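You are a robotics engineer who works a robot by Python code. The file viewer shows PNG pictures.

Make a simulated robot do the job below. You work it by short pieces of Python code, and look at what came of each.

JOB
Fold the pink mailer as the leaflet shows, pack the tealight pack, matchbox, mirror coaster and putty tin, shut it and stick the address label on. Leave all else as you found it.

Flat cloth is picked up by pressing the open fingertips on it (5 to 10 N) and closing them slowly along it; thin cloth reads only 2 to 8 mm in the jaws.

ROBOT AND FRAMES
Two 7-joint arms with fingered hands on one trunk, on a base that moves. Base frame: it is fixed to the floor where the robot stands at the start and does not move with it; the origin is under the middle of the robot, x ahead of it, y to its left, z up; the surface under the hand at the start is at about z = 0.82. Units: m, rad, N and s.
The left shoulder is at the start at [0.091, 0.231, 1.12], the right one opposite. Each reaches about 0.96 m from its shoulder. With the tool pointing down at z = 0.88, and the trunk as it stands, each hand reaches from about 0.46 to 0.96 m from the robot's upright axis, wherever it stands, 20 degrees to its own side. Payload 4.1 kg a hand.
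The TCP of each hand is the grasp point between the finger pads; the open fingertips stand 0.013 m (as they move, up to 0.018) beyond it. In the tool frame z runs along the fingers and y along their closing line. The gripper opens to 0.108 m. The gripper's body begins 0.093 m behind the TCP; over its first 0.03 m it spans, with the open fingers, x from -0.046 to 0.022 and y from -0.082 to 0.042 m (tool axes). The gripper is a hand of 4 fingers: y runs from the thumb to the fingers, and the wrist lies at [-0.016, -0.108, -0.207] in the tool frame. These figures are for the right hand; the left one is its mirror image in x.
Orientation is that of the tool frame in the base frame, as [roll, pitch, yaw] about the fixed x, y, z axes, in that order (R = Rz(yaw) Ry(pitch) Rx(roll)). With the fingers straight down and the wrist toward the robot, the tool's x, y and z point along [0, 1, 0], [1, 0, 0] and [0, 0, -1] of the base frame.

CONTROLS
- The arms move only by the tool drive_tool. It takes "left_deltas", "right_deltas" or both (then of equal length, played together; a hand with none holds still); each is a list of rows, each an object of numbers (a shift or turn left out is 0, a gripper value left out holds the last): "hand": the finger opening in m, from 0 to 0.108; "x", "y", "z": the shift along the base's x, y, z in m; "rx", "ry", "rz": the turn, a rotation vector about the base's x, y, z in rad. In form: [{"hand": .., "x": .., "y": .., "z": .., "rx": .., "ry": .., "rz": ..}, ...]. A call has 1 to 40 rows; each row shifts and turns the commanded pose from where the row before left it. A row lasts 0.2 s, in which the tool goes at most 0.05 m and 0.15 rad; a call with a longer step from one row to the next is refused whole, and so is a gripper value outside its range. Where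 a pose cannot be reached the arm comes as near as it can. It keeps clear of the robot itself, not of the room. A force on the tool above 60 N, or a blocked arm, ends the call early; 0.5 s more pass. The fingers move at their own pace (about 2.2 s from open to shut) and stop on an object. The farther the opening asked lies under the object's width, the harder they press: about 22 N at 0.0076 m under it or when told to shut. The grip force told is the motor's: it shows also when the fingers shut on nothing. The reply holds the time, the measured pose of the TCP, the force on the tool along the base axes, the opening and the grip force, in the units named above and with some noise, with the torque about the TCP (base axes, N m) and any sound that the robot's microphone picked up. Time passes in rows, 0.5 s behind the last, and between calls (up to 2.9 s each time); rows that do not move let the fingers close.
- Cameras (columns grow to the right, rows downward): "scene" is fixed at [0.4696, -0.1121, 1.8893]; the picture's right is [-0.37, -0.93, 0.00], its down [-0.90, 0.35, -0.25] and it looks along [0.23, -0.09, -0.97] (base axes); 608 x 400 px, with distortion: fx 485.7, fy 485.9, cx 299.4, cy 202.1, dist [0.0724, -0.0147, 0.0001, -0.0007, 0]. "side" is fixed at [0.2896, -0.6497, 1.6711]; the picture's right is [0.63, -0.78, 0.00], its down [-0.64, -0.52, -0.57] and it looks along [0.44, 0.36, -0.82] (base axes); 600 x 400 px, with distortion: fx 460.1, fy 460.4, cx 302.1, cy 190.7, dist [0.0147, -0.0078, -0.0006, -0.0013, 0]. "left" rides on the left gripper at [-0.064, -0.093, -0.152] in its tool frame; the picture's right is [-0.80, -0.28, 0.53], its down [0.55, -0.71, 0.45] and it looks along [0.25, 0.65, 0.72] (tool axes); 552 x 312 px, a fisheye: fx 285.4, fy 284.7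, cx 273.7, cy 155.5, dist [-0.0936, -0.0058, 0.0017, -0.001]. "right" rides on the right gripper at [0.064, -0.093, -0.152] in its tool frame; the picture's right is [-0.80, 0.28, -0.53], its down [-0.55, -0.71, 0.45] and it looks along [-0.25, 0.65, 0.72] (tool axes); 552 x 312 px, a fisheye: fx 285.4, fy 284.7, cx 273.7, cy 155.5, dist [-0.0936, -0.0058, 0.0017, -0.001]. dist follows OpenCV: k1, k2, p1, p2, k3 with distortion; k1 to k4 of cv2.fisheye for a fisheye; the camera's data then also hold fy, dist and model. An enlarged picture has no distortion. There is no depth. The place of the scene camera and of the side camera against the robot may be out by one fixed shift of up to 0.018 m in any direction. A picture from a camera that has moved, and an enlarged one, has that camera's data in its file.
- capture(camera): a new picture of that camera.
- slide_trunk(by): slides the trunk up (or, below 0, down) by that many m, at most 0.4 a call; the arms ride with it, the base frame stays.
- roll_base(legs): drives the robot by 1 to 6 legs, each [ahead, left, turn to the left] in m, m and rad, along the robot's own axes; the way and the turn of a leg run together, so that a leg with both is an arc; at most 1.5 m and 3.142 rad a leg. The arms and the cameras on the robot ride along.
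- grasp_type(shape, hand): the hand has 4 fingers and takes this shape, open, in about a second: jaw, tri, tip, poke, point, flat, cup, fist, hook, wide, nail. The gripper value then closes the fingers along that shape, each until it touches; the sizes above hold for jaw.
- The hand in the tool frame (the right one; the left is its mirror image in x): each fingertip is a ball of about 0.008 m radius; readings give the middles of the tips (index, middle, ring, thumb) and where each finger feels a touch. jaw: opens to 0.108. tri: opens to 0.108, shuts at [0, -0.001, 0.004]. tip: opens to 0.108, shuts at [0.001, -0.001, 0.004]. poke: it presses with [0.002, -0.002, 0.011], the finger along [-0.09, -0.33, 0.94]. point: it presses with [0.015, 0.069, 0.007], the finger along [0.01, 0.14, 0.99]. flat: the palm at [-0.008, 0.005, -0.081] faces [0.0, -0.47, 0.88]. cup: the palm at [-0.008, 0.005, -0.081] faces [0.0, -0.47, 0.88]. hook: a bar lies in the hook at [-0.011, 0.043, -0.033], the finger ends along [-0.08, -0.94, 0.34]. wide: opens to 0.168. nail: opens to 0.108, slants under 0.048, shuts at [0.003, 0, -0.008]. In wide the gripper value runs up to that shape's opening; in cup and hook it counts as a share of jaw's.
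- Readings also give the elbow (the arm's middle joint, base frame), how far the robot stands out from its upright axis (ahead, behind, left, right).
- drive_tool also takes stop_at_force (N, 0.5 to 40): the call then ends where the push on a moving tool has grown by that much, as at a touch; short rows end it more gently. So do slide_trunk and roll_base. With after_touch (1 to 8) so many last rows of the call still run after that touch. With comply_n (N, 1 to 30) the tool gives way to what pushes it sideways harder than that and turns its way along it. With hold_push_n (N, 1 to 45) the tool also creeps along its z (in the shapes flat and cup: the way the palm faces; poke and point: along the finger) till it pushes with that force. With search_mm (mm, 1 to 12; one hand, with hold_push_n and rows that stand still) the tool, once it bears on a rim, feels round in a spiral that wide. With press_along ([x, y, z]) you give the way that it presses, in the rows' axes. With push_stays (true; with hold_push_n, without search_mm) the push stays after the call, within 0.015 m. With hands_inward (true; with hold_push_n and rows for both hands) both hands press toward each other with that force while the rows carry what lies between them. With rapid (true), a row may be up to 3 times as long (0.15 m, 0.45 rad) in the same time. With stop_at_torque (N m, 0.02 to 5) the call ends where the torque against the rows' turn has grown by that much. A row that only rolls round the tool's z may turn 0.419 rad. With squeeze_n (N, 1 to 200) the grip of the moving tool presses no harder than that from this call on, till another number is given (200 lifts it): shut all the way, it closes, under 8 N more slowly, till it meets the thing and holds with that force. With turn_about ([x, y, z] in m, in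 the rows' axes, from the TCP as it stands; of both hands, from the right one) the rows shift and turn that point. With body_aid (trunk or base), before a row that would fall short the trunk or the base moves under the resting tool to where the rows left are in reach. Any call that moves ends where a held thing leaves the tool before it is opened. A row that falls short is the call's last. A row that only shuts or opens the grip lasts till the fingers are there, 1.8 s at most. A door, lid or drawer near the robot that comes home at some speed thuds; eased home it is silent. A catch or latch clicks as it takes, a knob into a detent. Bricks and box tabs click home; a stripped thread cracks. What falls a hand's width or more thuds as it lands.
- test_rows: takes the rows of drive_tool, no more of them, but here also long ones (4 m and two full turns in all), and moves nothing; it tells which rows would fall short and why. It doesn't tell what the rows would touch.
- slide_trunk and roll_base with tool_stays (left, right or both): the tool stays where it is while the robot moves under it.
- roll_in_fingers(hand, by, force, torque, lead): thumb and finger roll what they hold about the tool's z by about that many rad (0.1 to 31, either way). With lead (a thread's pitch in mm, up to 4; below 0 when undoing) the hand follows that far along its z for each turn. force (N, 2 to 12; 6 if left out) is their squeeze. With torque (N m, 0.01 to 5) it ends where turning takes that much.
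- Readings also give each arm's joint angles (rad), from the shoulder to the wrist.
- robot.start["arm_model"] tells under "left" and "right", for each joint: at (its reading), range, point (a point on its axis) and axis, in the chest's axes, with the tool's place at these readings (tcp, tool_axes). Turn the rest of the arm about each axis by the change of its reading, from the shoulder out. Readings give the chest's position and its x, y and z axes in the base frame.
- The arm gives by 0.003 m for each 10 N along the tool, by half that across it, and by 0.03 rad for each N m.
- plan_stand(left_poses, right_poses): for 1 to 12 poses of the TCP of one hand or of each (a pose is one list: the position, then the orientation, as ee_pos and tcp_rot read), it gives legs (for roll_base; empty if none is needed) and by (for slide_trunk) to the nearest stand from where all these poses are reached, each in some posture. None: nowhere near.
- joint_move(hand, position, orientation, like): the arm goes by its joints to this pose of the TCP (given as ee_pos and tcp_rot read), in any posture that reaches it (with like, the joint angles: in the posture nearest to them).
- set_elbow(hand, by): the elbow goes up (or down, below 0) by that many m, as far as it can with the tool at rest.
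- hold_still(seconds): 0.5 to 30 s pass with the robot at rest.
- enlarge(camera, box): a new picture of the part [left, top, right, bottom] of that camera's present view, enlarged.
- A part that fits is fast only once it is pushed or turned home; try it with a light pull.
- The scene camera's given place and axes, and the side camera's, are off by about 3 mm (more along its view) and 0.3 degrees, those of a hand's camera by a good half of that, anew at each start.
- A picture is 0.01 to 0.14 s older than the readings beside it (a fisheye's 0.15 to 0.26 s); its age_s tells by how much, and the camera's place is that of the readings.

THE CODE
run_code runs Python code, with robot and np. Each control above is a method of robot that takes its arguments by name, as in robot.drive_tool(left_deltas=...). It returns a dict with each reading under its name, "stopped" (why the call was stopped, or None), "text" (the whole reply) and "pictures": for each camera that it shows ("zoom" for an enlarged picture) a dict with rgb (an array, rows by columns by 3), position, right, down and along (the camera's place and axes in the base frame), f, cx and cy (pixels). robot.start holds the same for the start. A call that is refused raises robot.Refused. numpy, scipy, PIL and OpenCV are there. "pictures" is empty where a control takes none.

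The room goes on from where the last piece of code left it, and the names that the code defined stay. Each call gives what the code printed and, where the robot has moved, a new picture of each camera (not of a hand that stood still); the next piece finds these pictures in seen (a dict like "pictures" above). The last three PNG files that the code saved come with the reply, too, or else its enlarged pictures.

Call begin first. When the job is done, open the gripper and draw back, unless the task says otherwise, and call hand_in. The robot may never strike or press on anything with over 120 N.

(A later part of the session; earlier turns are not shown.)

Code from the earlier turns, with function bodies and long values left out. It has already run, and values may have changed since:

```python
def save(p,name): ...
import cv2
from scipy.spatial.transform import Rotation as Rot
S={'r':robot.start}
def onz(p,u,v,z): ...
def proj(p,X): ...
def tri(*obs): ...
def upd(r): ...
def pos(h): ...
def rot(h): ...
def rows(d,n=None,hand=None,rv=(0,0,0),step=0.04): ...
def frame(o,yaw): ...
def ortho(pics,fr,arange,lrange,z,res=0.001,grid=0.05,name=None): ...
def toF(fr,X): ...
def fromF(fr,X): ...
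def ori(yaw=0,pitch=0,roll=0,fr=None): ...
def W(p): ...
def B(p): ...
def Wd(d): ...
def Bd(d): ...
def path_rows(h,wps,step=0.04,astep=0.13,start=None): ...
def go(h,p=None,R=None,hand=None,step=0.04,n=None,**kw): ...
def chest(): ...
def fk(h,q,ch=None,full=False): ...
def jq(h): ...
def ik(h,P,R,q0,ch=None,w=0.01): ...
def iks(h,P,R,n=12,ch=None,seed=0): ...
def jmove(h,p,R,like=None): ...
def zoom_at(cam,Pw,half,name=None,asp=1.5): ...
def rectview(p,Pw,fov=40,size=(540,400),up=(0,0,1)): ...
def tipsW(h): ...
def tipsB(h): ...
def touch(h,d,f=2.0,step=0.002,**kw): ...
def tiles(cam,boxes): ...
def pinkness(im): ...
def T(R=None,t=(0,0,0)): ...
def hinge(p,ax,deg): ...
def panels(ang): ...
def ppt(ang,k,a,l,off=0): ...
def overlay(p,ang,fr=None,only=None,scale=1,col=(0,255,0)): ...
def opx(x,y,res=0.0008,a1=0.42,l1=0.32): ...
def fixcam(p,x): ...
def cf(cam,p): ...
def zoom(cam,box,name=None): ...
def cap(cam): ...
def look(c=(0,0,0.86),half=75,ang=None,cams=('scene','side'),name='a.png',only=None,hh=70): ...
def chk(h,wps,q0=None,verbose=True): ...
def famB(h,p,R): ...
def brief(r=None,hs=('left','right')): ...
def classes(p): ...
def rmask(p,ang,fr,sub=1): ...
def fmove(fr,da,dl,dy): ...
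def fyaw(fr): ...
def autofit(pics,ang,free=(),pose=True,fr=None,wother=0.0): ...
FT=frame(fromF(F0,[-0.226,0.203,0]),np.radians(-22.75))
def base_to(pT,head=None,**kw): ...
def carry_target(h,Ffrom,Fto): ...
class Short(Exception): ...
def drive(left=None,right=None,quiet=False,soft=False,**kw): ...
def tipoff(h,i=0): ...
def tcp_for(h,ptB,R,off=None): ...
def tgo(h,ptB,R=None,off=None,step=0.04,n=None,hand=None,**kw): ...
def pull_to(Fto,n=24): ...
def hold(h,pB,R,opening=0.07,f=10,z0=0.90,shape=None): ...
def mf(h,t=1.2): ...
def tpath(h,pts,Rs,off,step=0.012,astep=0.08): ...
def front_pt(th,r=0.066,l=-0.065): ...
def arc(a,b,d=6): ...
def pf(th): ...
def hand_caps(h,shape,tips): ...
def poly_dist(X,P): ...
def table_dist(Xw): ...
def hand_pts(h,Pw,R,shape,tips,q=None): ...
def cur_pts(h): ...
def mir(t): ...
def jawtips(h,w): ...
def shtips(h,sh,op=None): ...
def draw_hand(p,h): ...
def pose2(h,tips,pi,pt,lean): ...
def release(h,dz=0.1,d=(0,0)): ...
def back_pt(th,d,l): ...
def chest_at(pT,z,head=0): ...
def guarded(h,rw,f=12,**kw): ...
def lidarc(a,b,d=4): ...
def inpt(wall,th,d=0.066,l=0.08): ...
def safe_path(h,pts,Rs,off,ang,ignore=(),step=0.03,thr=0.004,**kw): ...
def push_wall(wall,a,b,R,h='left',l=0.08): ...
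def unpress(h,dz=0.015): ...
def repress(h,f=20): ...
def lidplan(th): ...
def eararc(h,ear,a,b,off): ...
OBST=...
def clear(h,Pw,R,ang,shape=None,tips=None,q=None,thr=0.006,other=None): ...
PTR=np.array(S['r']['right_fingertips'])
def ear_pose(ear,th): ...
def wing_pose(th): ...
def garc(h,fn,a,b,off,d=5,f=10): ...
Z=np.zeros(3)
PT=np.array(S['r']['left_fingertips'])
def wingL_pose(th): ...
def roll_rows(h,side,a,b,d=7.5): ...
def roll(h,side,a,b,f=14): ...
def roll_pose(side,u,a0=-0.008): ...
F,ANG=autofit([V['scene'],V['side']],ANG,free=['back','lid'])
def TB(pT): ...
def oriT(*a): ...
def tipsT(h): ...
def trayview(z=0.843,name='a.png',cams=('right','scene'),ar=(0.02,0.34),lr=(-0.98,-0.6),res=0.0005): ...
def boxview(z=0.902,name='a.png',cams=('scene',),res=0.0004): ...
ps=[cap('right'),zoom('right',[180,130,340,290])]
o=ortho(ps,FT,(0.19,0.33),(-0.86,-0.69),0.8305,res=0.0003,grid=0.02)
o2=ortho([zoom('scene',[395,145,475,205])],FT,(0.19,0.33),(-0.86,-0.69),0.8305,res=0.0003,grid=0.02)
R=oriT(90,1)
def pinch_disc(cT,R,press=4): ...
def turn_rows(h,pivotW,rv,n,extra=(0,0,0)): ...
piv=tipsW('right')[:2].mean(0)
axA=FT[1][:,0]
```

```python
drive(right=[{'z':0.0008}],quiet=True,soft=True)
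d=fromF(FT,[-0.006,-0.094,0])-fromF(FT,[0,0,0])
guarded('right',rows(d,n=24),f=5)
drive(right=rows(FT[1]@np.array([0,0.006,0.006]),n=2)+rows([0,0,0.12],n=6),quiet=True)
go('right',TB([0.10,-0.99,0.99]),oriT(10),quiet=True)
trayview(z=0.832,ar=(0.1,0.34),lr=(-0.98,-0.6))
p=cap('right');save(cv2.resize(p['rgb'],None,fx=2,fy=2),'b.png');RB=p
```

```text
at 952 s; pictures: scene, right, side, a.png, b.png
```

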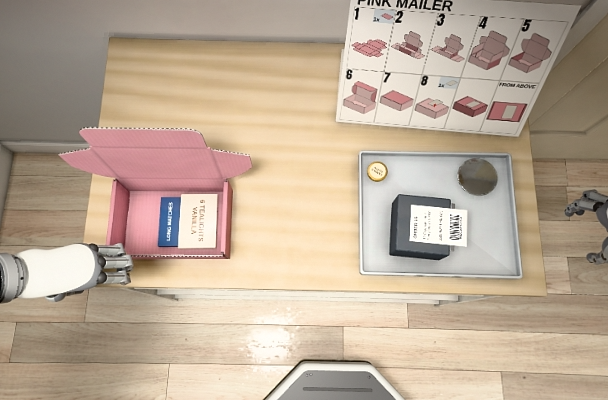

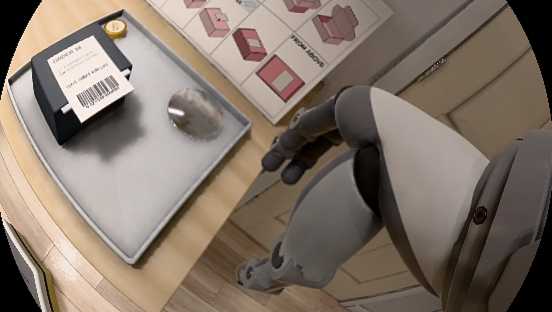

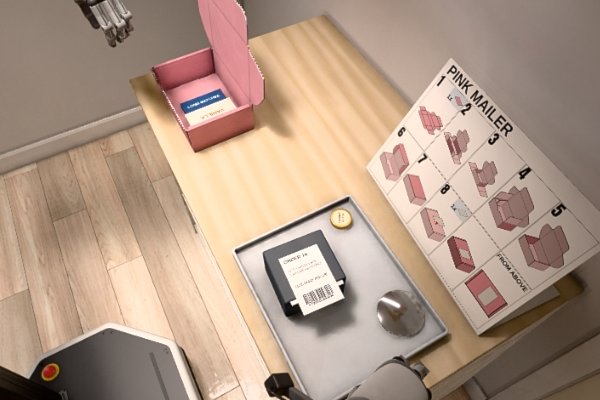

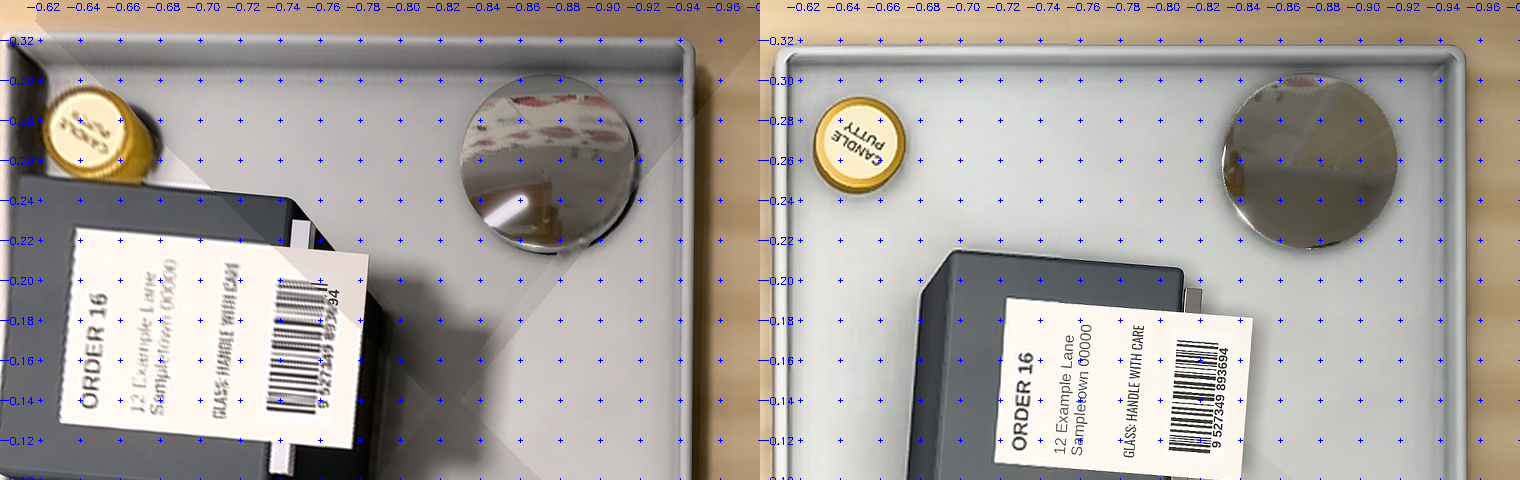

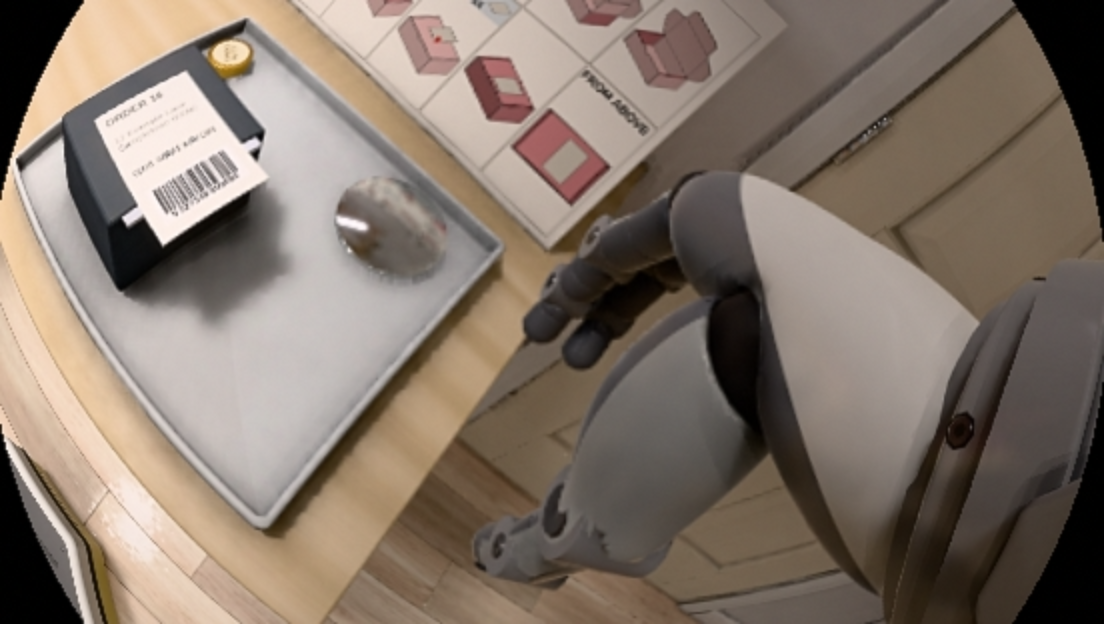

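```python
import inspect
brief()
```

```text
   left B [-0.1512  0.0524  1.0713] F [0.8 0.3 1.2]  w 0.0544 gf 0.0 jaw elb [-0.49  0.23  1.15] 
   right B [-0.0491 -0.7879  0.9919] F [-0.7  0.5 -0.5]  w 0.0712 gf 0.0 tri elb [-0.44 -1.    1.25]
at 952 s; pictures: none, as the robot has not moved
```

```python
s=cap('scene');d=cap('side')
save(np.hstack([s['rgb'],d['rgb']]),'a.png')
trayview(0.832,'b.png')
z=zoom_at('side',fromF(FT,[0.2,-0.8,0.84]),60,asp=1.5)
save(z['rgb'],'c.png')
print(S['r']['text'])
```

```text
time_s: 952.4
left_ee_pos: [0.6554, 0.1597, 1.0713]
left_tcp_rot: [-3.141, 0.002, -0.032]
left_contact_force: [0.9, 0.0, 1.2]
left_wrist_torque: [0.0, 0.0, 0.0]
left_grip_width: 0.0544
left_finger_force: 0.0
left_shape: jaw
left_fingertips: [[-0.0089, 0.0355, 0.0057], [0.0099, 0.0351, 0.005], [0.0281, 0.0363, 0.0001], [0.0027, -0.0349, 0.0033]]
left_joint angles: [-0.003, 1.349, 0.421, 2.1, 1.997, -1.531, -0.639]
left_elbow: [0.4061, 0.4453, 1.1541]
right_ee_pos: [0.4388, -0.6586, 0.9919]
right_tcp_rot: [3.138, 0.0, 1.347]
right_contact_force: [-0.5, 0.7, -0.5]
right_wrist_torque: [-0.01, 0.0, -0.01]
right_grip_width: 0.0712
right_finger_force: 0.0
right_shape: tri
right_fingertips: [[0.0095, 0.0427, 0.0044], [-0.0088, 0.043, 0.0042], [-0.0263, -0.008, -0.0598], [-0.0051, -0.043, 0.0036]]
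right_joint angles: [0.525, 1.625, -0.761, 2.299, 0.929, -0.86, 0.942]
right_elbow: [-0.0066, -0.7144, 1.2522]
right joints allow a turn about the tool's z of: [2.094, -3.84]
trunk travel left (down, up): [-0.73, 0.21]
robot x, y, heading: [0.083, -0.0893, -0.385]
stands out: [0.624, 0.289, 0.691, 0.69]
chest position: [0.0843, -0.0894, 1.2245]
chest axes: [[0.925, -0.38, -0.0019], [0.38, 0.925, -0.0002], [0.0019, -0.0006, 1.0]]
at 952 s; pictures: a.png, b.png, c.png
```

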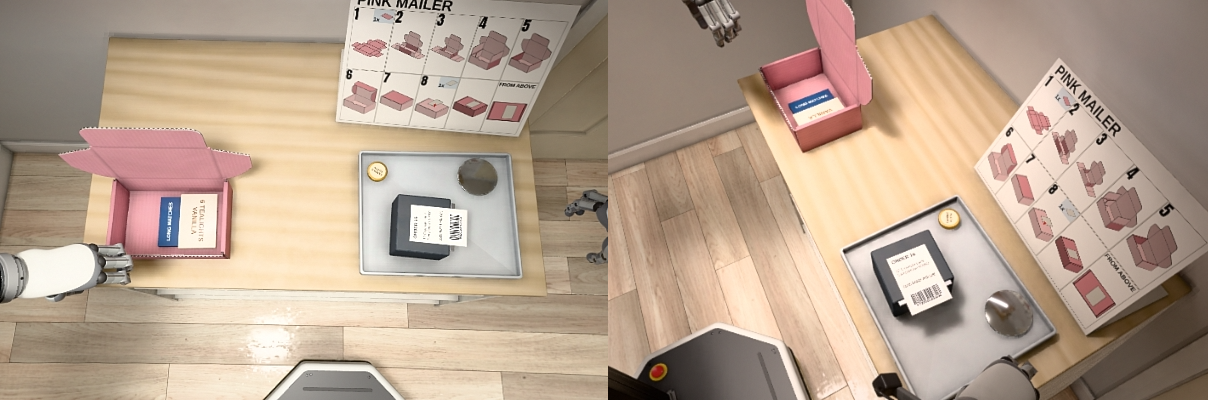

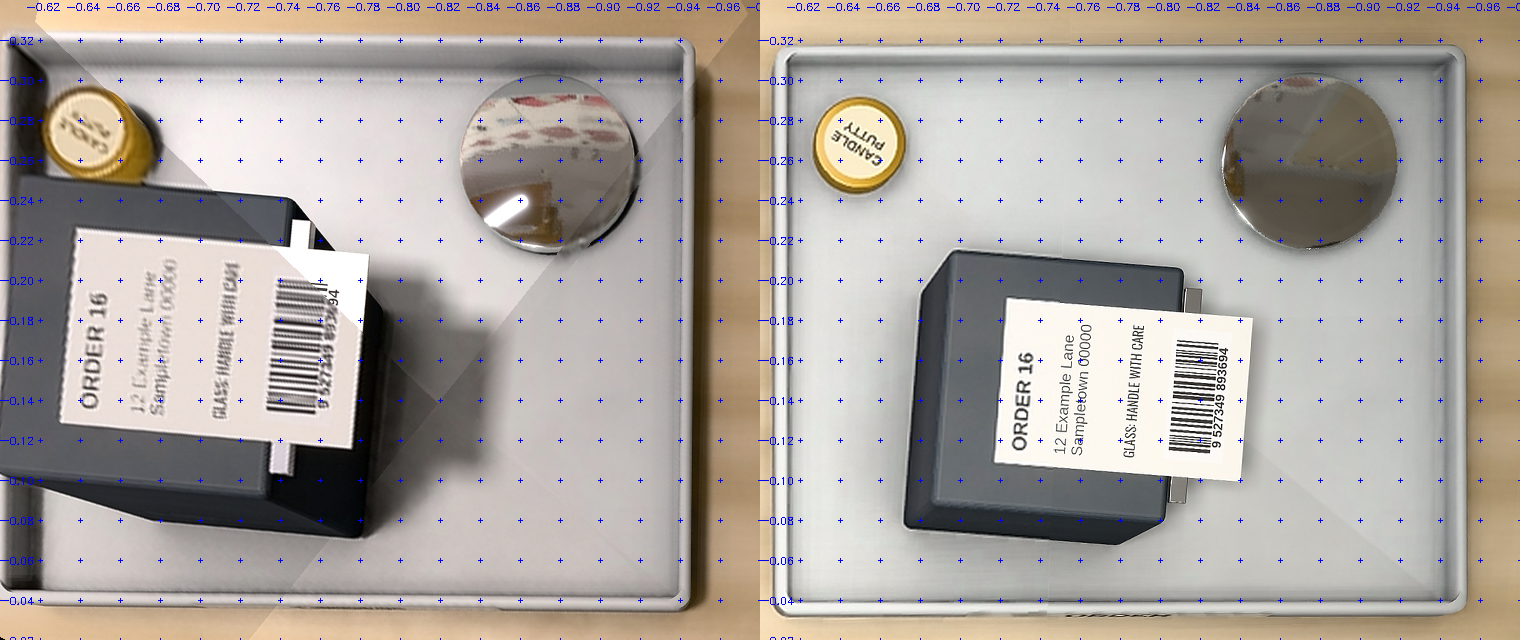

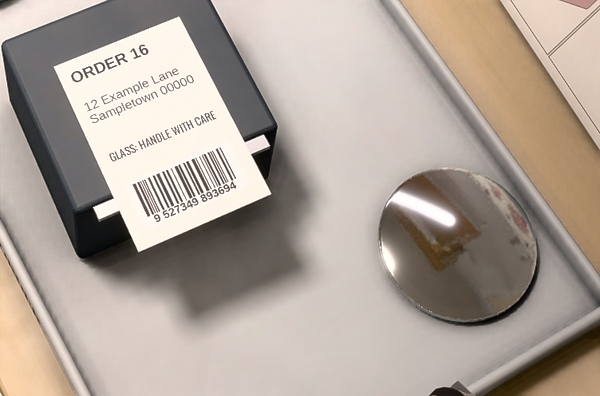

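```python
go('left',[-0.17,0.03,1.12],quiet=True)
base_to((-0.42,-0.70),-20,tool_stays='right')
print(toF(FT,pos('left')),toF(FT,pos('right')))
print(OBST)
print(PTR,PT)
```

```text
left B [-0.0222 -0.2442  1.1194] F [0.2 0.9 0.3]  w 0.0544 gf 0.0 jaw elb [-0.25  0.06  1.18] 
   right B [-0.0483 -0.7869  0.9919] F [-0.1  0.3  0.3]  w 0.0712 gf 0.1 tri elb [-0.39 -1.06  1.13] 
base in table frame [-0.4222 -0.7034  0.    ] -20.393721973350992
[ 0.1185 -0.4476  1.1194] [ 0.1019 -0.9906  0.9919]
{'tray': ([0.033, -0.95, 0.8], [0.318, -0.606, 0.842]), 'disp': ([0.06, -0.825, 0.8], [0.2, -0.665, 0.903]), 'leaf': ([0.36, -1.0, 0.8], [0.6, -0.55, 1.12]), 'wall': ([0.6, -2, 0], [1, 1, 2])}
[[ 0.0146  0.0682  0.    ]
 [-0.0106 -0.0076 -0.0607]
 [-0.0271 -0.0103 -0.0678]
 [ 0.0118  0.0351 -0.0285]] [[-0.0146  0.0667 -0.0003]
 [ 0.0109 -0.0069 -0.0617]
 [ 0.027  -0.0122 -0.0682]
 [-0.0111  0.0352 -0.0282]]
at 959 s; pictures: scene, left, side
```

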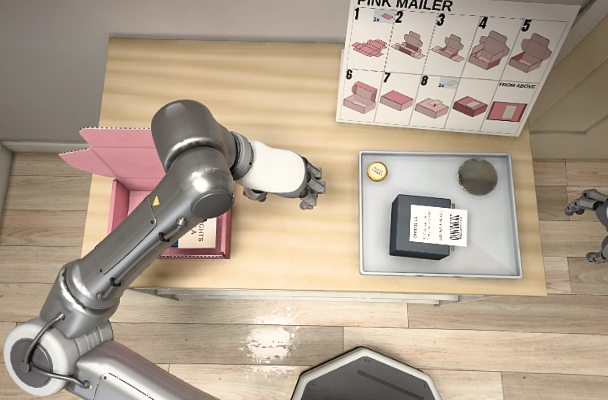

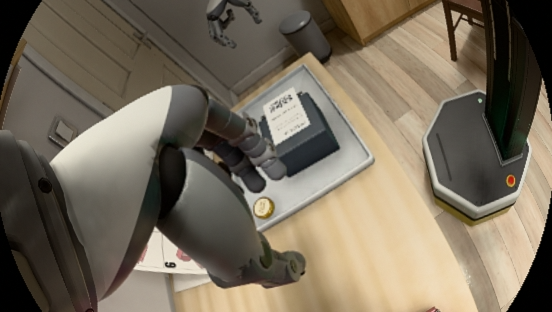

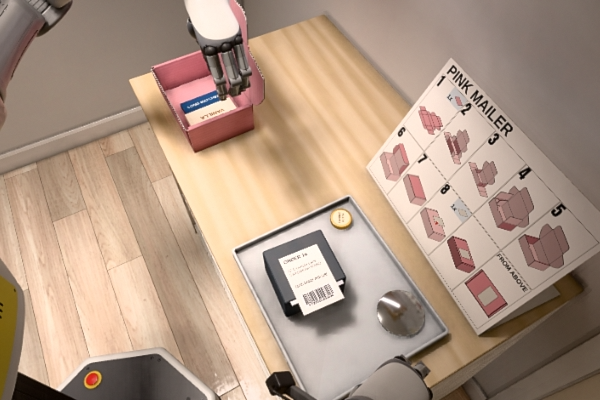

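```python
upd(robot.grasp_type(shape='point',hand='right'))
print(S['r']['right_fingertips'],S['r']['right_grip_width'])
Rp=oriT(3,18)
off=tipoff('right')
for p in [(0.2,-0.92,0.92),(0.215,-0.918,0.85),(0.21,-0.86,0.835),(0.21,-0.86,0.86)]:
    P=tcp_for('right',TB(p),Rp,off);q,e,m=ik('right',P,Rp,jq('right'),w=0.05);print(p,q.round(2),round(e,4),round(m,2),clear('right',P,Rp,ANG,q=q))
Rl=oriT(-90,0,0)
for ro in (0,15,-15):
    R=oriT(-90,0,ro);print(ro,toF(FT,fromF(FT,[0,0,0])+R.apply([0,0,-1])))
```

```text
[[0.0152, 0.071, -0.0013], [-0.0108, -0.0086, -0.0553], [-0.0266, -0.01, -0.0628], [0.0114, 0.0366, -0.0292]] 0.0003
(0.2, -0.92, 0.92) [ 0.66  0.64 -1.07  2.09  0.08 -1.18  1.07] 0.0004 0.43 {}
(0.215, -0.918, 0.85) [ 0.53  0.52 -1.02  1.9  -0.03 -1.03  0.98] 0.0001 0.61 {'f0/tray': -1, 'f1/tray': 10, 'f2/tray': 14, 'thumb0/tray': 9}
(0.21, -0.86, 0.835) [ 0.53  0.41 -1.09  1.86 -0.13 -1.08  1.03] 0.0002 0.66 {'f0/table': 6, 'f0/tray': -10, 'f1/tray': -5, 'f2/tray': -5, 'thumb0/tray': -6, 'thumb/tray': -1}
(0.21, -0.86, 0.86) [ 0.56  0.43 -1.09  1.92 -0.09 -1.14  1.03] 0.0002 0.6 {'f0/tray': 9}
0 [0. 0. 1.]
15 [-0.2588 -0.      0.9659]
-15 [0.2588 0.     0.9659]
at 961 s; pictures: scene, right, side
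```

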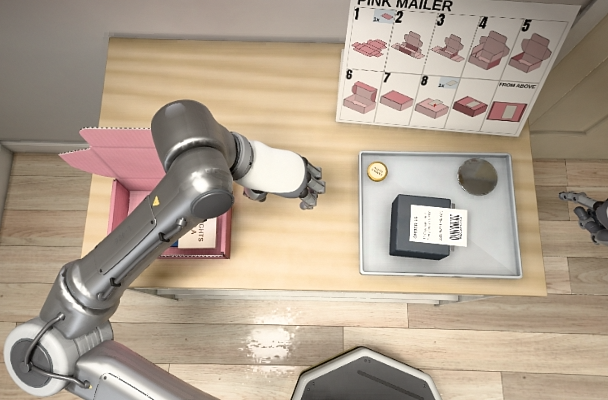

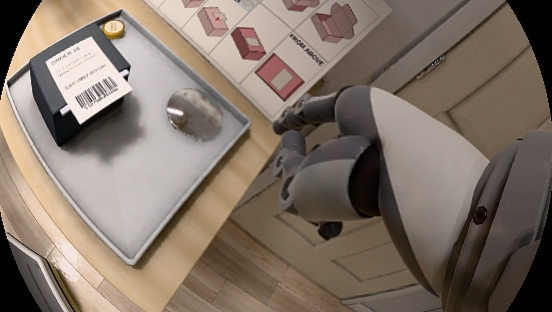

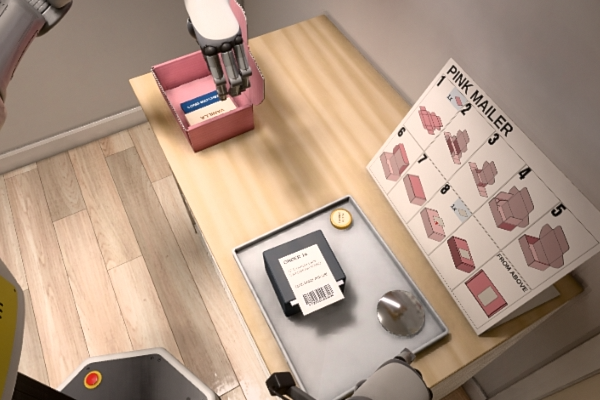

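```python
Rq=oriT(0,4)
off=tipoff('right')
safe_path('right',[TB((0.2,-0.93,0.97)),TB((0.219,-0.917,0.875))],[Rq,Rq],off,ANG,quiet=True)
off=tipoff('right');print(off)
tgo('right',TB((0.219,-0.917,0.845)),Rq,step=0.015,quiet=True)
print(tipsT('right')[0])
touch('right',[0,0,-0.015],1.5,step=0.001)
print(tipsT('right')[0],tipoff('right'))
z=zoom_at('side',fromF(FT,[0.25,-0.88,0.84]),40,asp=1.5);z2=zoom_at('right',fromF(FT,[0.25,-0.88,0.835]),60,asp=1.5)
save(np.hstack([z['rgb'][:min(z['rgb'].shape[0],z2['rgb'].shape[0])],z2['rgb'][:min(z['rgb'].shape[0],z2['rgb'].shape[0])]]),'a.png')
```

```text
[0.0153 0.0684 0.0007]
[ 0.2196 -0.9172  0.8465]
   right B [ 0.0018 -0.728   0.8283] F [ 0.5 -0.1 -0.4]  w 0.0003 gf 0.0 point elb [-0.37 -0.98  1.02] 
[ 0.2199 -0.9156  0.8337] [ 0.0154  0.069  -0.0004]
at 968 s; pictures: scene, right, side, a.png
```

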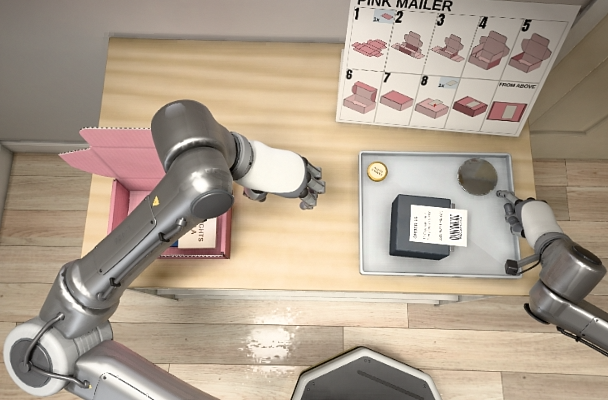

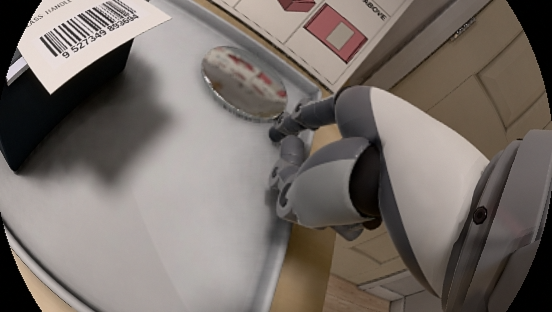

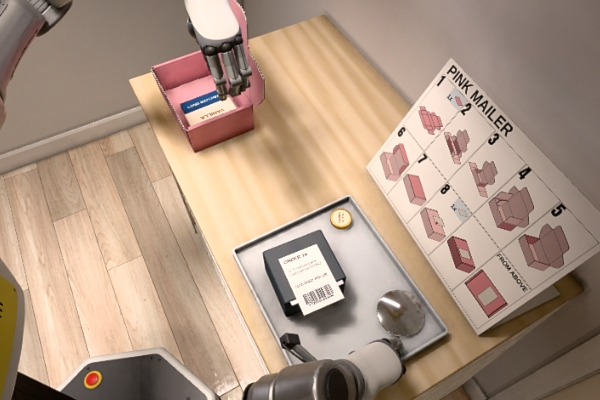

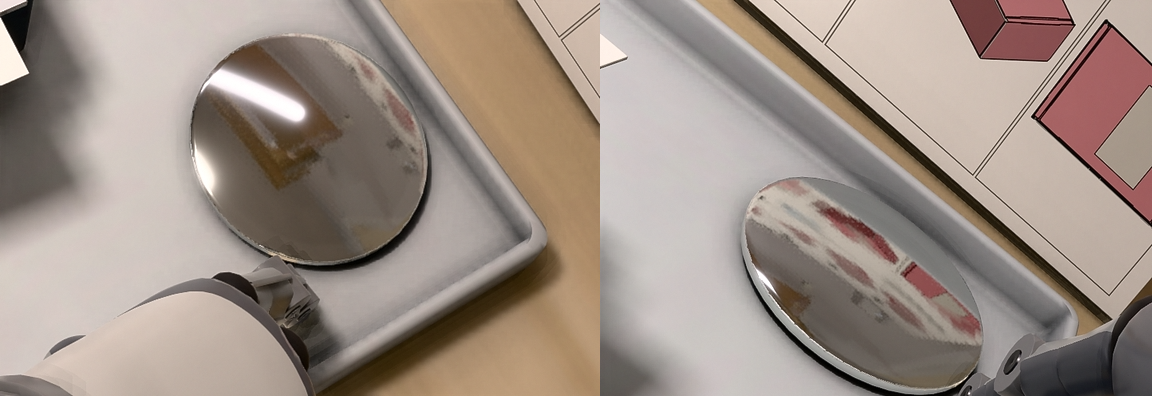

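```python
touch('right',[0,0,-0.006],1.5,step=0.0005)
print(tipsT('right')[0],tipoff('right'))
r=drive(right=[{'x':0.}]*4)
print(tipsT('right')[0],tipoff('right'))
```

```text
STOPPED: stopped in row 5 (right hand): the force on the tool changed by as much as was asked; the commanded pose now l
   right B [ 0.0021 -0.7285  0.8279] F [1.5 1.3 0.4]  w 0.0003 gf 0.0 point elb [-0.36 -0.99  1.02]  [[0.0146, 0.0664, 0.0067], -, -, -]
[ 0.2191 -0.9166  0.8332] [ 0.0149  0.0679 -0.0002]
   right B [ 0.0005 -0.7289  0.8261] F [0.7 0.3 1.8] [0.  0.4 1.3] w 0.1037 gf 0.0 point elb [-0.36 -0.99  1.02]  [[0.0145, 0.0665, 0.0064], -, -, -]
[ 0.2174 -0.9171  0.8314] [ 0.0149  0.0679 -0.0002]
at 971 s; pictures: scene, right, side
```

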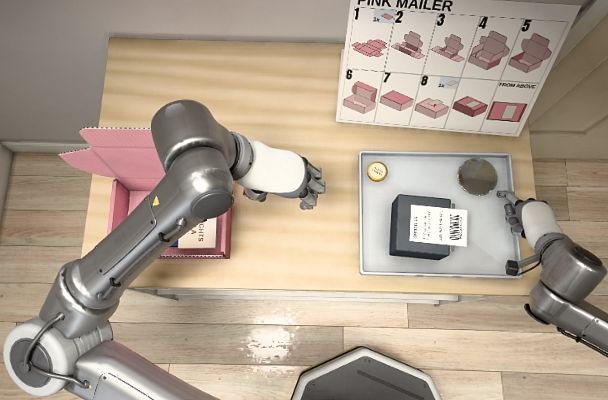

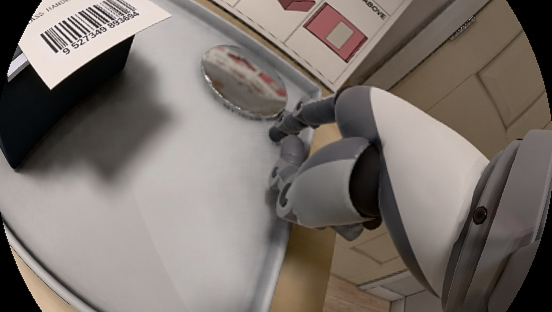

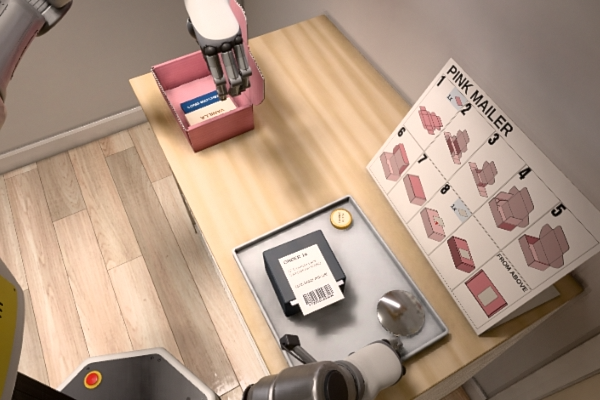

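```python
off=tipoff('right')
tgo('right',TB((0.218,-0.918,0.835)),Rq,n=2,quiet=True)
rw=tpath('right',[TB((0.230,-0.926,0.835)),TB((0.243,-0.926,0.8335))],[Rq,Rq],off,step=0.004)
drive(right=rw,stop_at_force=4);print(tipsT('right')[0])
rw=tpath('right',[TB((0.248,-0.909,0.8335))],[Rq],off,step=0.002)
drive(right=rw,stop_at_force=4);print(tipsT('right')[0])
trayview(0.832,'a.png',ar=(0.18,0.34),lr=(-0.98,-0.76),res=0.0003)
```

```text
right B [ 0.0279 -0.7378  0.8292] F [-0.1  0.6 -0.5]  w 0.0001 gf 0.1 point elb [-0.35 -0.98  1.03] 
[ 0.2449 -0.9247  0.834 ]
   right B [ 0.0313 -0.7228  0.8282] F [ 0.1 -0.6  0.6]  w 0.0001 gf 0.1 point elb [-0.34 -0.97  1.02]  [[0.0166, 0.0677, 0.0046], -, -, -]
[ 0.2482 -0.9107  0.833 ]
at 976 s; pictures: scene, right, side, a.png
```

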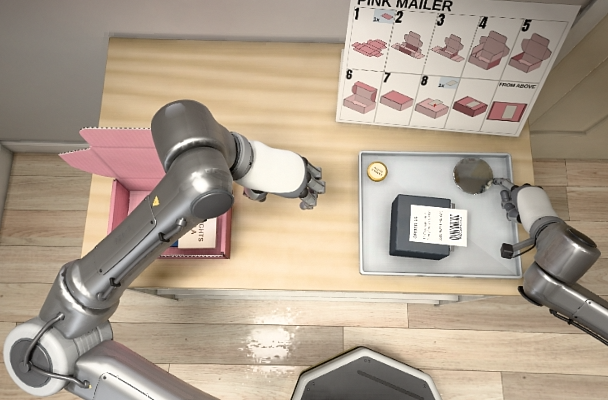

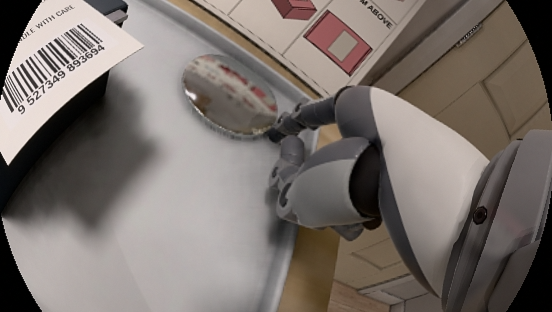

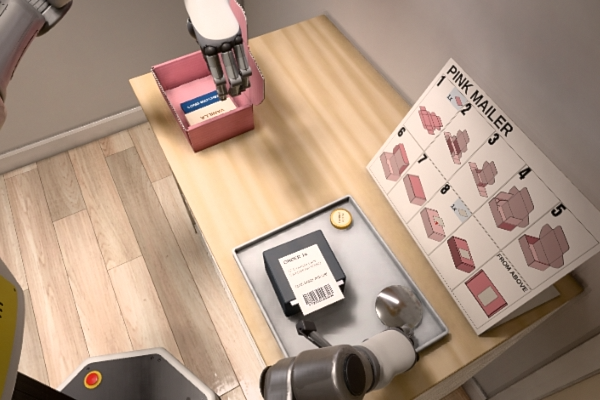

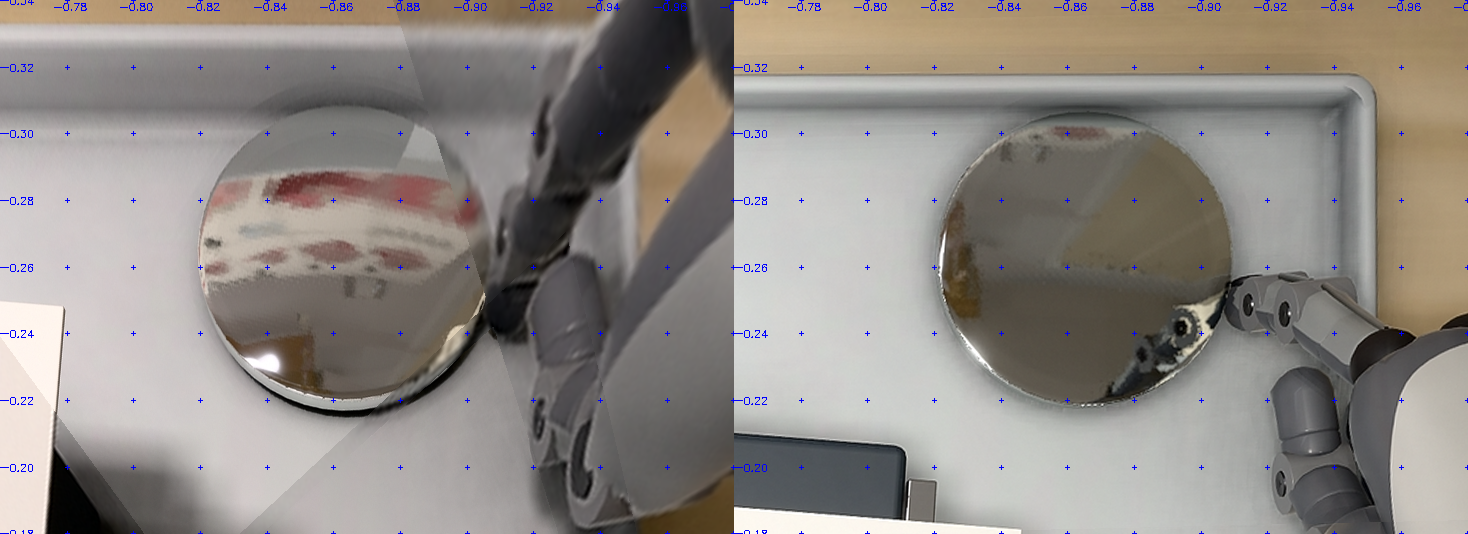

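```python
Rp=oriT(3,18)
off=tipoff('right')
tgo('right',TB((0.246,-0.916,0.838)),Rq,n=2,quiet=True)
safe_path('right',[TB((0.24,-0.915,0.87)),TB((0.203,-0.864,0.87)),TB((0.203,-0.864,0.858))],[Rq,Rp,Rp],off,ANG,ignore=('tray',),quiet=True)
tgo('right',TB((0.203,-0.864,0.838)),Rp,step=0.008,quiet=True)
print(tipsT('right'))
touch('right',[0,0,-0.008],1.5,step=0.0005)
r=drive(right=[{'x':0.}]*3)
print(tipsT('right')[0],tipoff('right'))
def two(cT,h1=40,h2=60,cams=('side','right'),name='a.png'):
    ims=[zoom_at(c,fromF(FT,cT),h1 if c in('side','scene') else h2,asp=1.5)['rgb'] for c in cams]
    H=min(i.shape[0] for i in ims);save(np.hstack([i[:H] for i in ims]),name)
two([0.25,-0.865,0.835])
```

```text
[[ 0.2042 -0.8636  0.8363]
 [ 0.1153 -0.8942  0.8708]
 [ 0.1099 -0.9099  0.8762]
 [ 0.1635 -0.8692  0.8525]]
STOPPED: stopped in row 16 (right hand): the force on the tool changed by as much as was asked; the commanded pose now 
   right B [-0.0085 -0.6802  0.8103] F [-0.3 -0.2  1.2]  w 0.0 gf 0.1 point elb [-0.4  -0.96  0.96]  [[0.0148, 0.0658, 0.006], -, -, -]
   right B [-0.0083 -0.6801  0.8102] F [0.9 0.8 1. ] [-0.  -0.4  1. ] w 0.1037 gf 0.1 point elb [-0.4  -0.96  0.96]  [[0.0158, 0.0665, 0.0066], -, -, -]
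[ 0.2037 -0.8651  0.8316] [ 0.0149  0.0679 -0.0002]
at 984 s; pictures: scene, right, side, a.png
```

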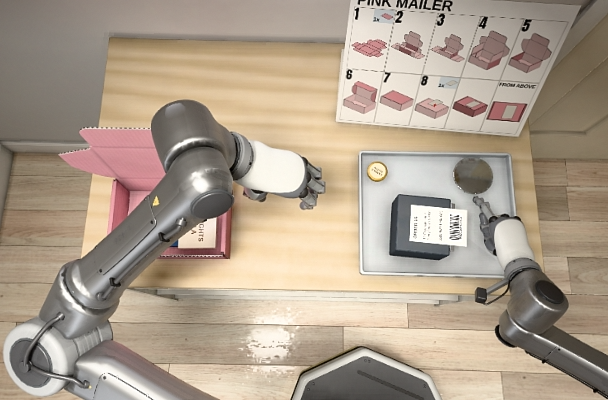

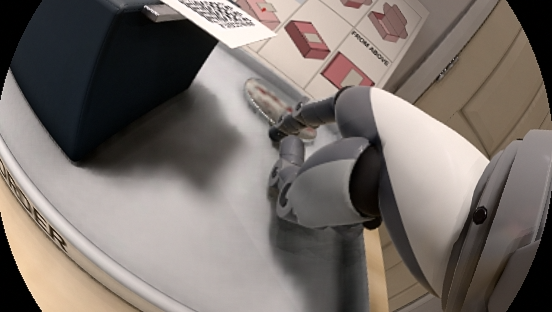

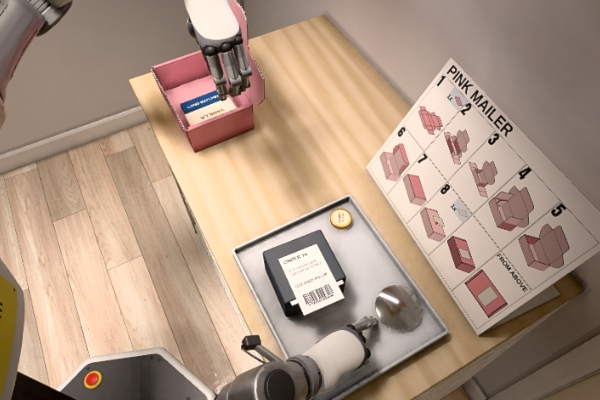

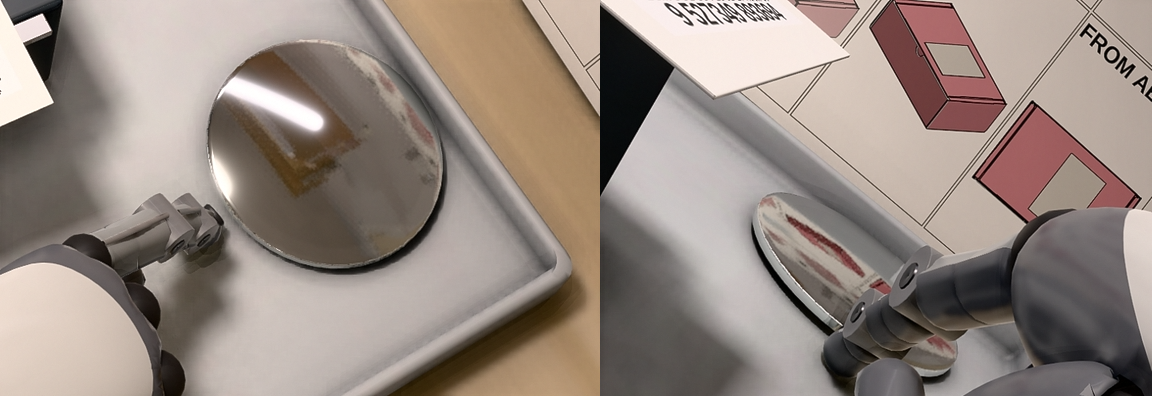

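```python
upd(robot.grasp_type(shape='tri',hand='left'))
print(S['r']['left_fingertips'])
Rl=oriT(-90,0,-20)
th=np.radians(20)
cg=np.array([0.3065-0.044*np.cos(th)-0.001,-0.8645,0.825+0.044*np.sin(th)+0.003])   # disc mid-plane centre when tilted
nrm=np.array([np.sin(th),0,np.cos(th)])
offL=np.array([0.003,0,0.004])
for d in (0.12,0.06,0.0,-0.003):
    P=tcp_for('left',TB(cg+nrm*d),Rl,offL);q,e,m=ik('left',P,Rl,jq('left'),w=0.05);print(d,q.round(2),round(e,4),round(m,2),clear('left',P,Rl,ANG,q=q,other=cur_pts('right')))
```

```text
[[-0.0087, 0.0593, 0.0038], [0.0102, 0.0612, 0.0049], [0.0268, -0.008, -0.0569], [0.0067, -0.0607, 0.0024]]
0.12 [ 1.24  0.55 -0.86  0.98  1.83 -1.36 -0.56] 0.0005 0.65 {'palm/leaf': -19, 'f1/leaf': 3, 'f2/leaf': -12, 'thumb0/leaf': 8, 'ring/leaf': -30, 'wrist/leaf': -32, 'cam/leaf': -10, 'fore/leaf': -22}
0.06 [ 1.13  0.54 -0.87  1.06  1.77 -1.29 -0.55] 0.0004 0.72 {'palm/leaf': -8, 'f2/leaf': 1, 'ring/leaf': -25, 'wrist/leaf': -47, 'cam/leaf': -5, 'fore/leaf': -52}
0.0 [ 1.04  0.52 -0.87  1.09  1.72 -1.23 -0.57] 0.0003 0.78 {'f0/tray': -4, 'f1/tray': -10, 'palm/leaf': 12, 'thumb/tray': -8, 'ring/leaf': -5, 'wrist/leaf': -46, 'fore/leaf': -41}
-0.003 [ 1.04  0.52 -0.87  1.09  1.71 -1.22 -0.57] 0.0003 0.78 {'f0/tray': -7, 'f1/tray': -10, 'palm/leaf': 13, 'thumb/tray': -10, 'ring/leaf': -4, 'wrist/leaf': -45, 'fore/leaf': -40}
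at 985 s; pictures: scene, left, side
```

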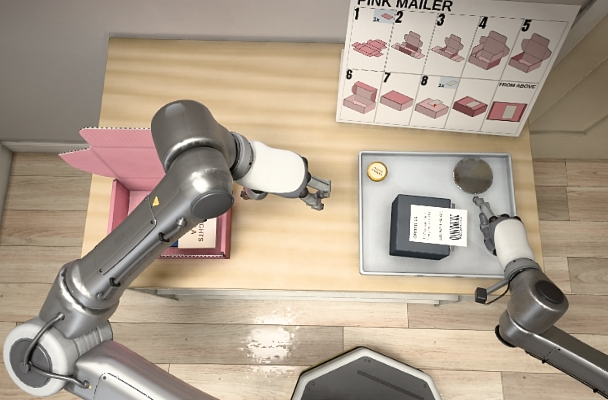

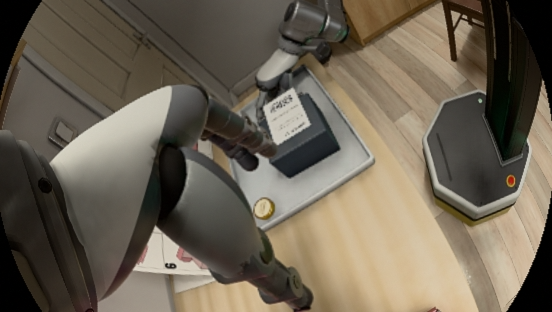

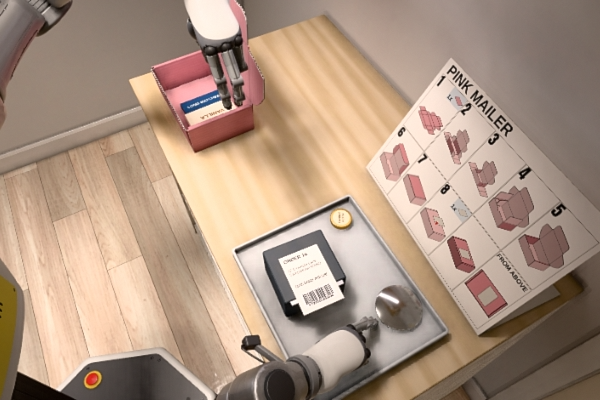

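```python
s=cap('scene');d=cap('side')
for nm,a,b in [('bl',(336,122),(367,166)),('br',(516,136),(478,333)),('1',(355,17),(443,80)),('5',(523,29),(566,211)),('6',(349,74),(401,128))]:
    try:
        X=tri(s,a,d,b);print(nm,X if isinstance(X,tuple) else toF(FT,X))
        if isinstance(X,tuple): print('   ',toF(FT,X[0]))
    except Exception as e: print(e);break
```

```text
too many values to unpack (expected 3)
at 985 s; pictures: none, as the robot has not moved
```

```python
LP=[]
for nm,a,b in [('bl',(336,122),(367,166)),('br',(516,136),(478,333)),('1',(355,17),(443,80)),('5',(523,29),(566,211)),('6',(349,74),(401,128))]:
    X,e=tri((s,*a),(d,*b));print(nm,toF(FT,X),e);LP.append(toF(FT,X))
LP=np.array(LP);co=np.linalg.lstsq(np.c_[np.ones(5),LP[:,1],LP[:,2]-0.82],LP[:,0],rcond=None)[0];print(co)
def leafd(h,P,R,q,shape=None,tips=None):
    out={}
    for nm,X,rr in hand_pts(h,P,R,shape or S['r'][h+'_shape'],S['r'][h+'_fingertips'] if tips is None else tips,q):
        X=toF(FT,X);X=X[(X[:,1]<-0.5)&(X[:,2]<1.2)]
        if len(X): 
            dd=((co[0]+co[1]*X[:,1]+co[2]*(X[:,2]-0.82)-X[:,0])/np.sqrt(1+co[1]**2+co[2]**2)).min()-rr
            out[nm]=min(out.get(nm,999),int(dd*1000))
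    return {k:v for k,v in out.items() if v<60}
for ro in (-20,-15,-10):
  Rl=oriT(-90,0,ro)
  for dz in (0.12,0.06,0.0):
    P=tcp_for('left',TB(cg+[0,0,dz]),Rl,offL);q,e,m=ik('left',P,Rl,jq('left'),w=0.05);print(ro,dz,leafd('left',P,Rl,q))
```

```text
bl [ 0.393  -0.5557  0.828 ] [0.0041, 0.0041]
br [ 0.3688 -0.9753  0.8173] [0.0033, 0.0033]
1 [ 0.5214 -0.5773  1.0477] [0.0072, 0.0072]
5 [ 0.508  -0.9078  1.039 ] [0.0109, 0.0109]
6 [ 0.45   -0.5744  0.9468] [0.0031, 0.0031]
[0.3965 0.025  0.602 ]
-20 0.12 {}
-20 0.06 {}
-20 0.0 {}
-15 0.12 {}
-15 0.06 {}
-15 0.0 {}
-10 0.12 {}
-10 0.06 {}
-10 0.0 {}
at 985 s; pictures: none, as the robot has not moved
```

```python
OBST['leaf']=([0.365,-1.0,0.8],[0.6,-0.55,0.9]);OBST['leaf2']=([0.41,-1.0,0.9],[0.6,-0.55,1.0]);OBST['leaf3']=([0.47,-1.0,1.0],[0.6,-0.55,1.12])
Rl=oriT(-90,0,-20)
safe_path('left',[TB((0.24,-0.70,1.03)),TB((0.275,-0.8645,0.96)),TB(cg+nrm*0.055)],[oriT(-90,0,-8),Rl,Rl],offL,ANG)
print(tipsT('left'),tipsT('right')[0])
two([0.26,-0.865,0.84],cams=('side','left','right'))
```

```text
left B [ 0.1358 -0.6652  0.8997] F [-0.9  0.2  0.4]  w 0.1047 gf 0.1 tri elb [-0.04 -0.33  1.09] 
[[ 0.2735 -0.9274  0.8991]
 [ 0.2919 -0.9275  0.891 ]
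 [ 0.3295 -0.8581  0.9458]
 [ 0.2892 -0.805   0.8953]] [ 0.2023 -0.866   0.832 ]
at 989 s; pictures: scene, right, left, side, a.png
```

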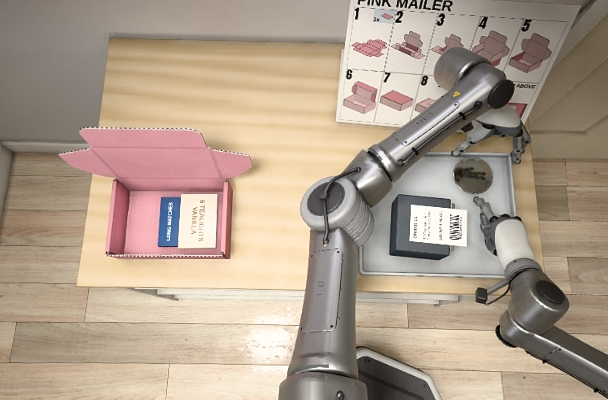

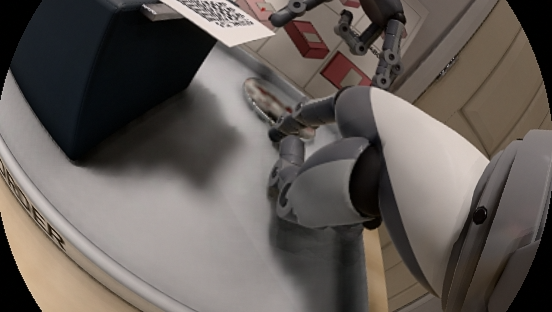

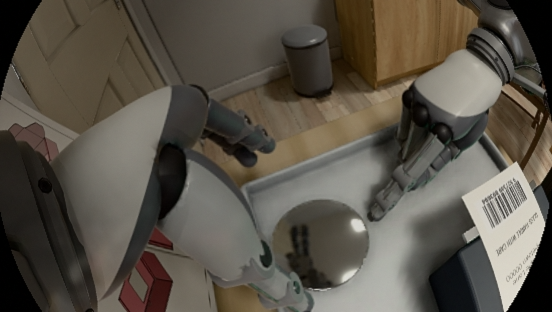

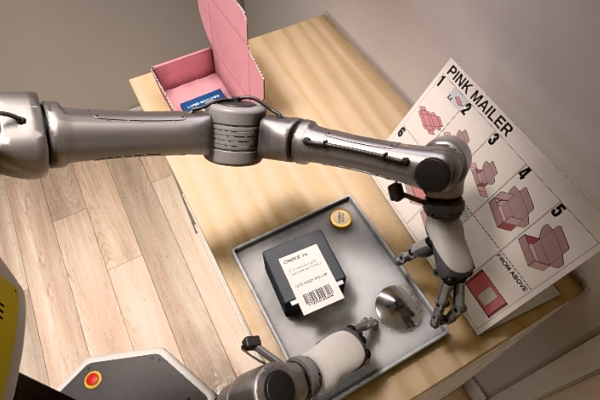

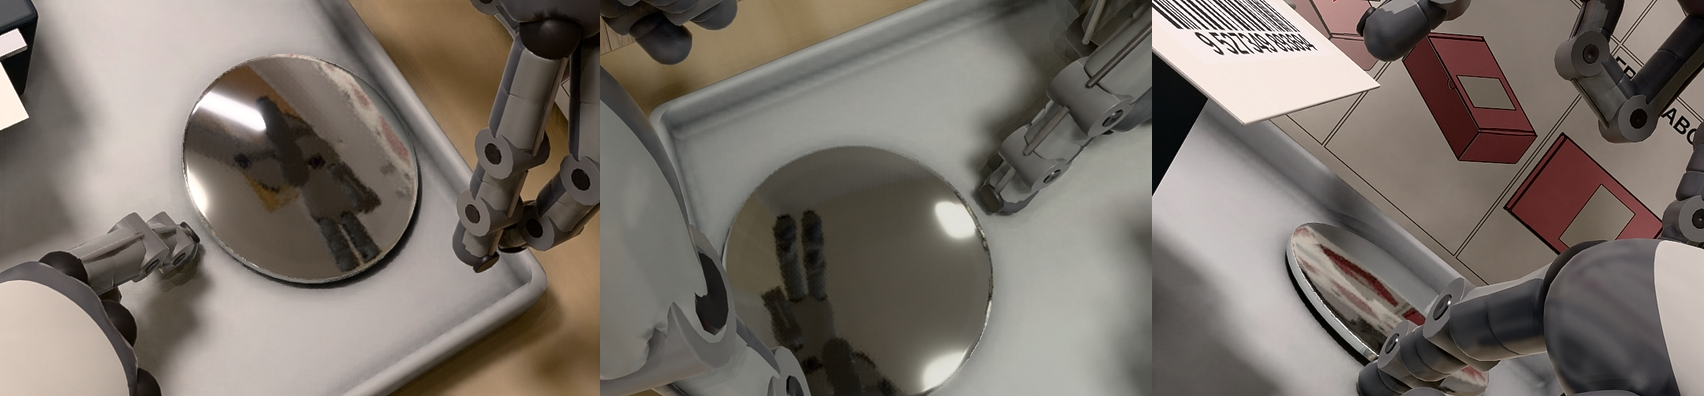

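```python
def Td(d): return fromF(FT,d)-fromF(FT,[0,0,0])
drive(right=rows(Td([0.003,0.001,0.0006]),n=2),quiet=True)
print(tipsT('right')[0])
r=drive(right=rows(Td([0.010,0,0]),n=20),stop_at_force=2.0)
print(tipsT('right')[0],tipoff('right'))
r=drive(right=[{'x':0.}]*3);print(tipsT('right')[0])
two([0.24,-0.865,0.835],h1=25,h2=40,cams=('side','left','right'))
```

```text
[ 0.2063 -0.8646  0.8327]
STOPPED: stopped in row 15 (right hand): the force on the tool changed by as much as was asked; the commanded pose now 
   right B [-0.0003 -0.679   0.8112] F [-1.8 -0.2  0.8]  w 0.1037 gf 0.0 point elb [-0.39 -0.95  0.96]  [[0.0129, 0.0688, 0.0062], -, -, -]
[ 0.2107 -0.8641  0.8328] [ 0.0149  0.0669 -0.0003]
   right B [-0.0005 -0.6792  0.811 ] F [-2.5 -0.6  1.2] [-2.8  0.1  2. ] w 0.1037 gf 0.0 point elb [-0.39 -0.95  0.97]  [[0.013, 0.0719, 0.0052], -, -, -]
[ 0.2104 -0.8643  0.8326]
at 995 s; pictures: scene, right, side, a.png
```

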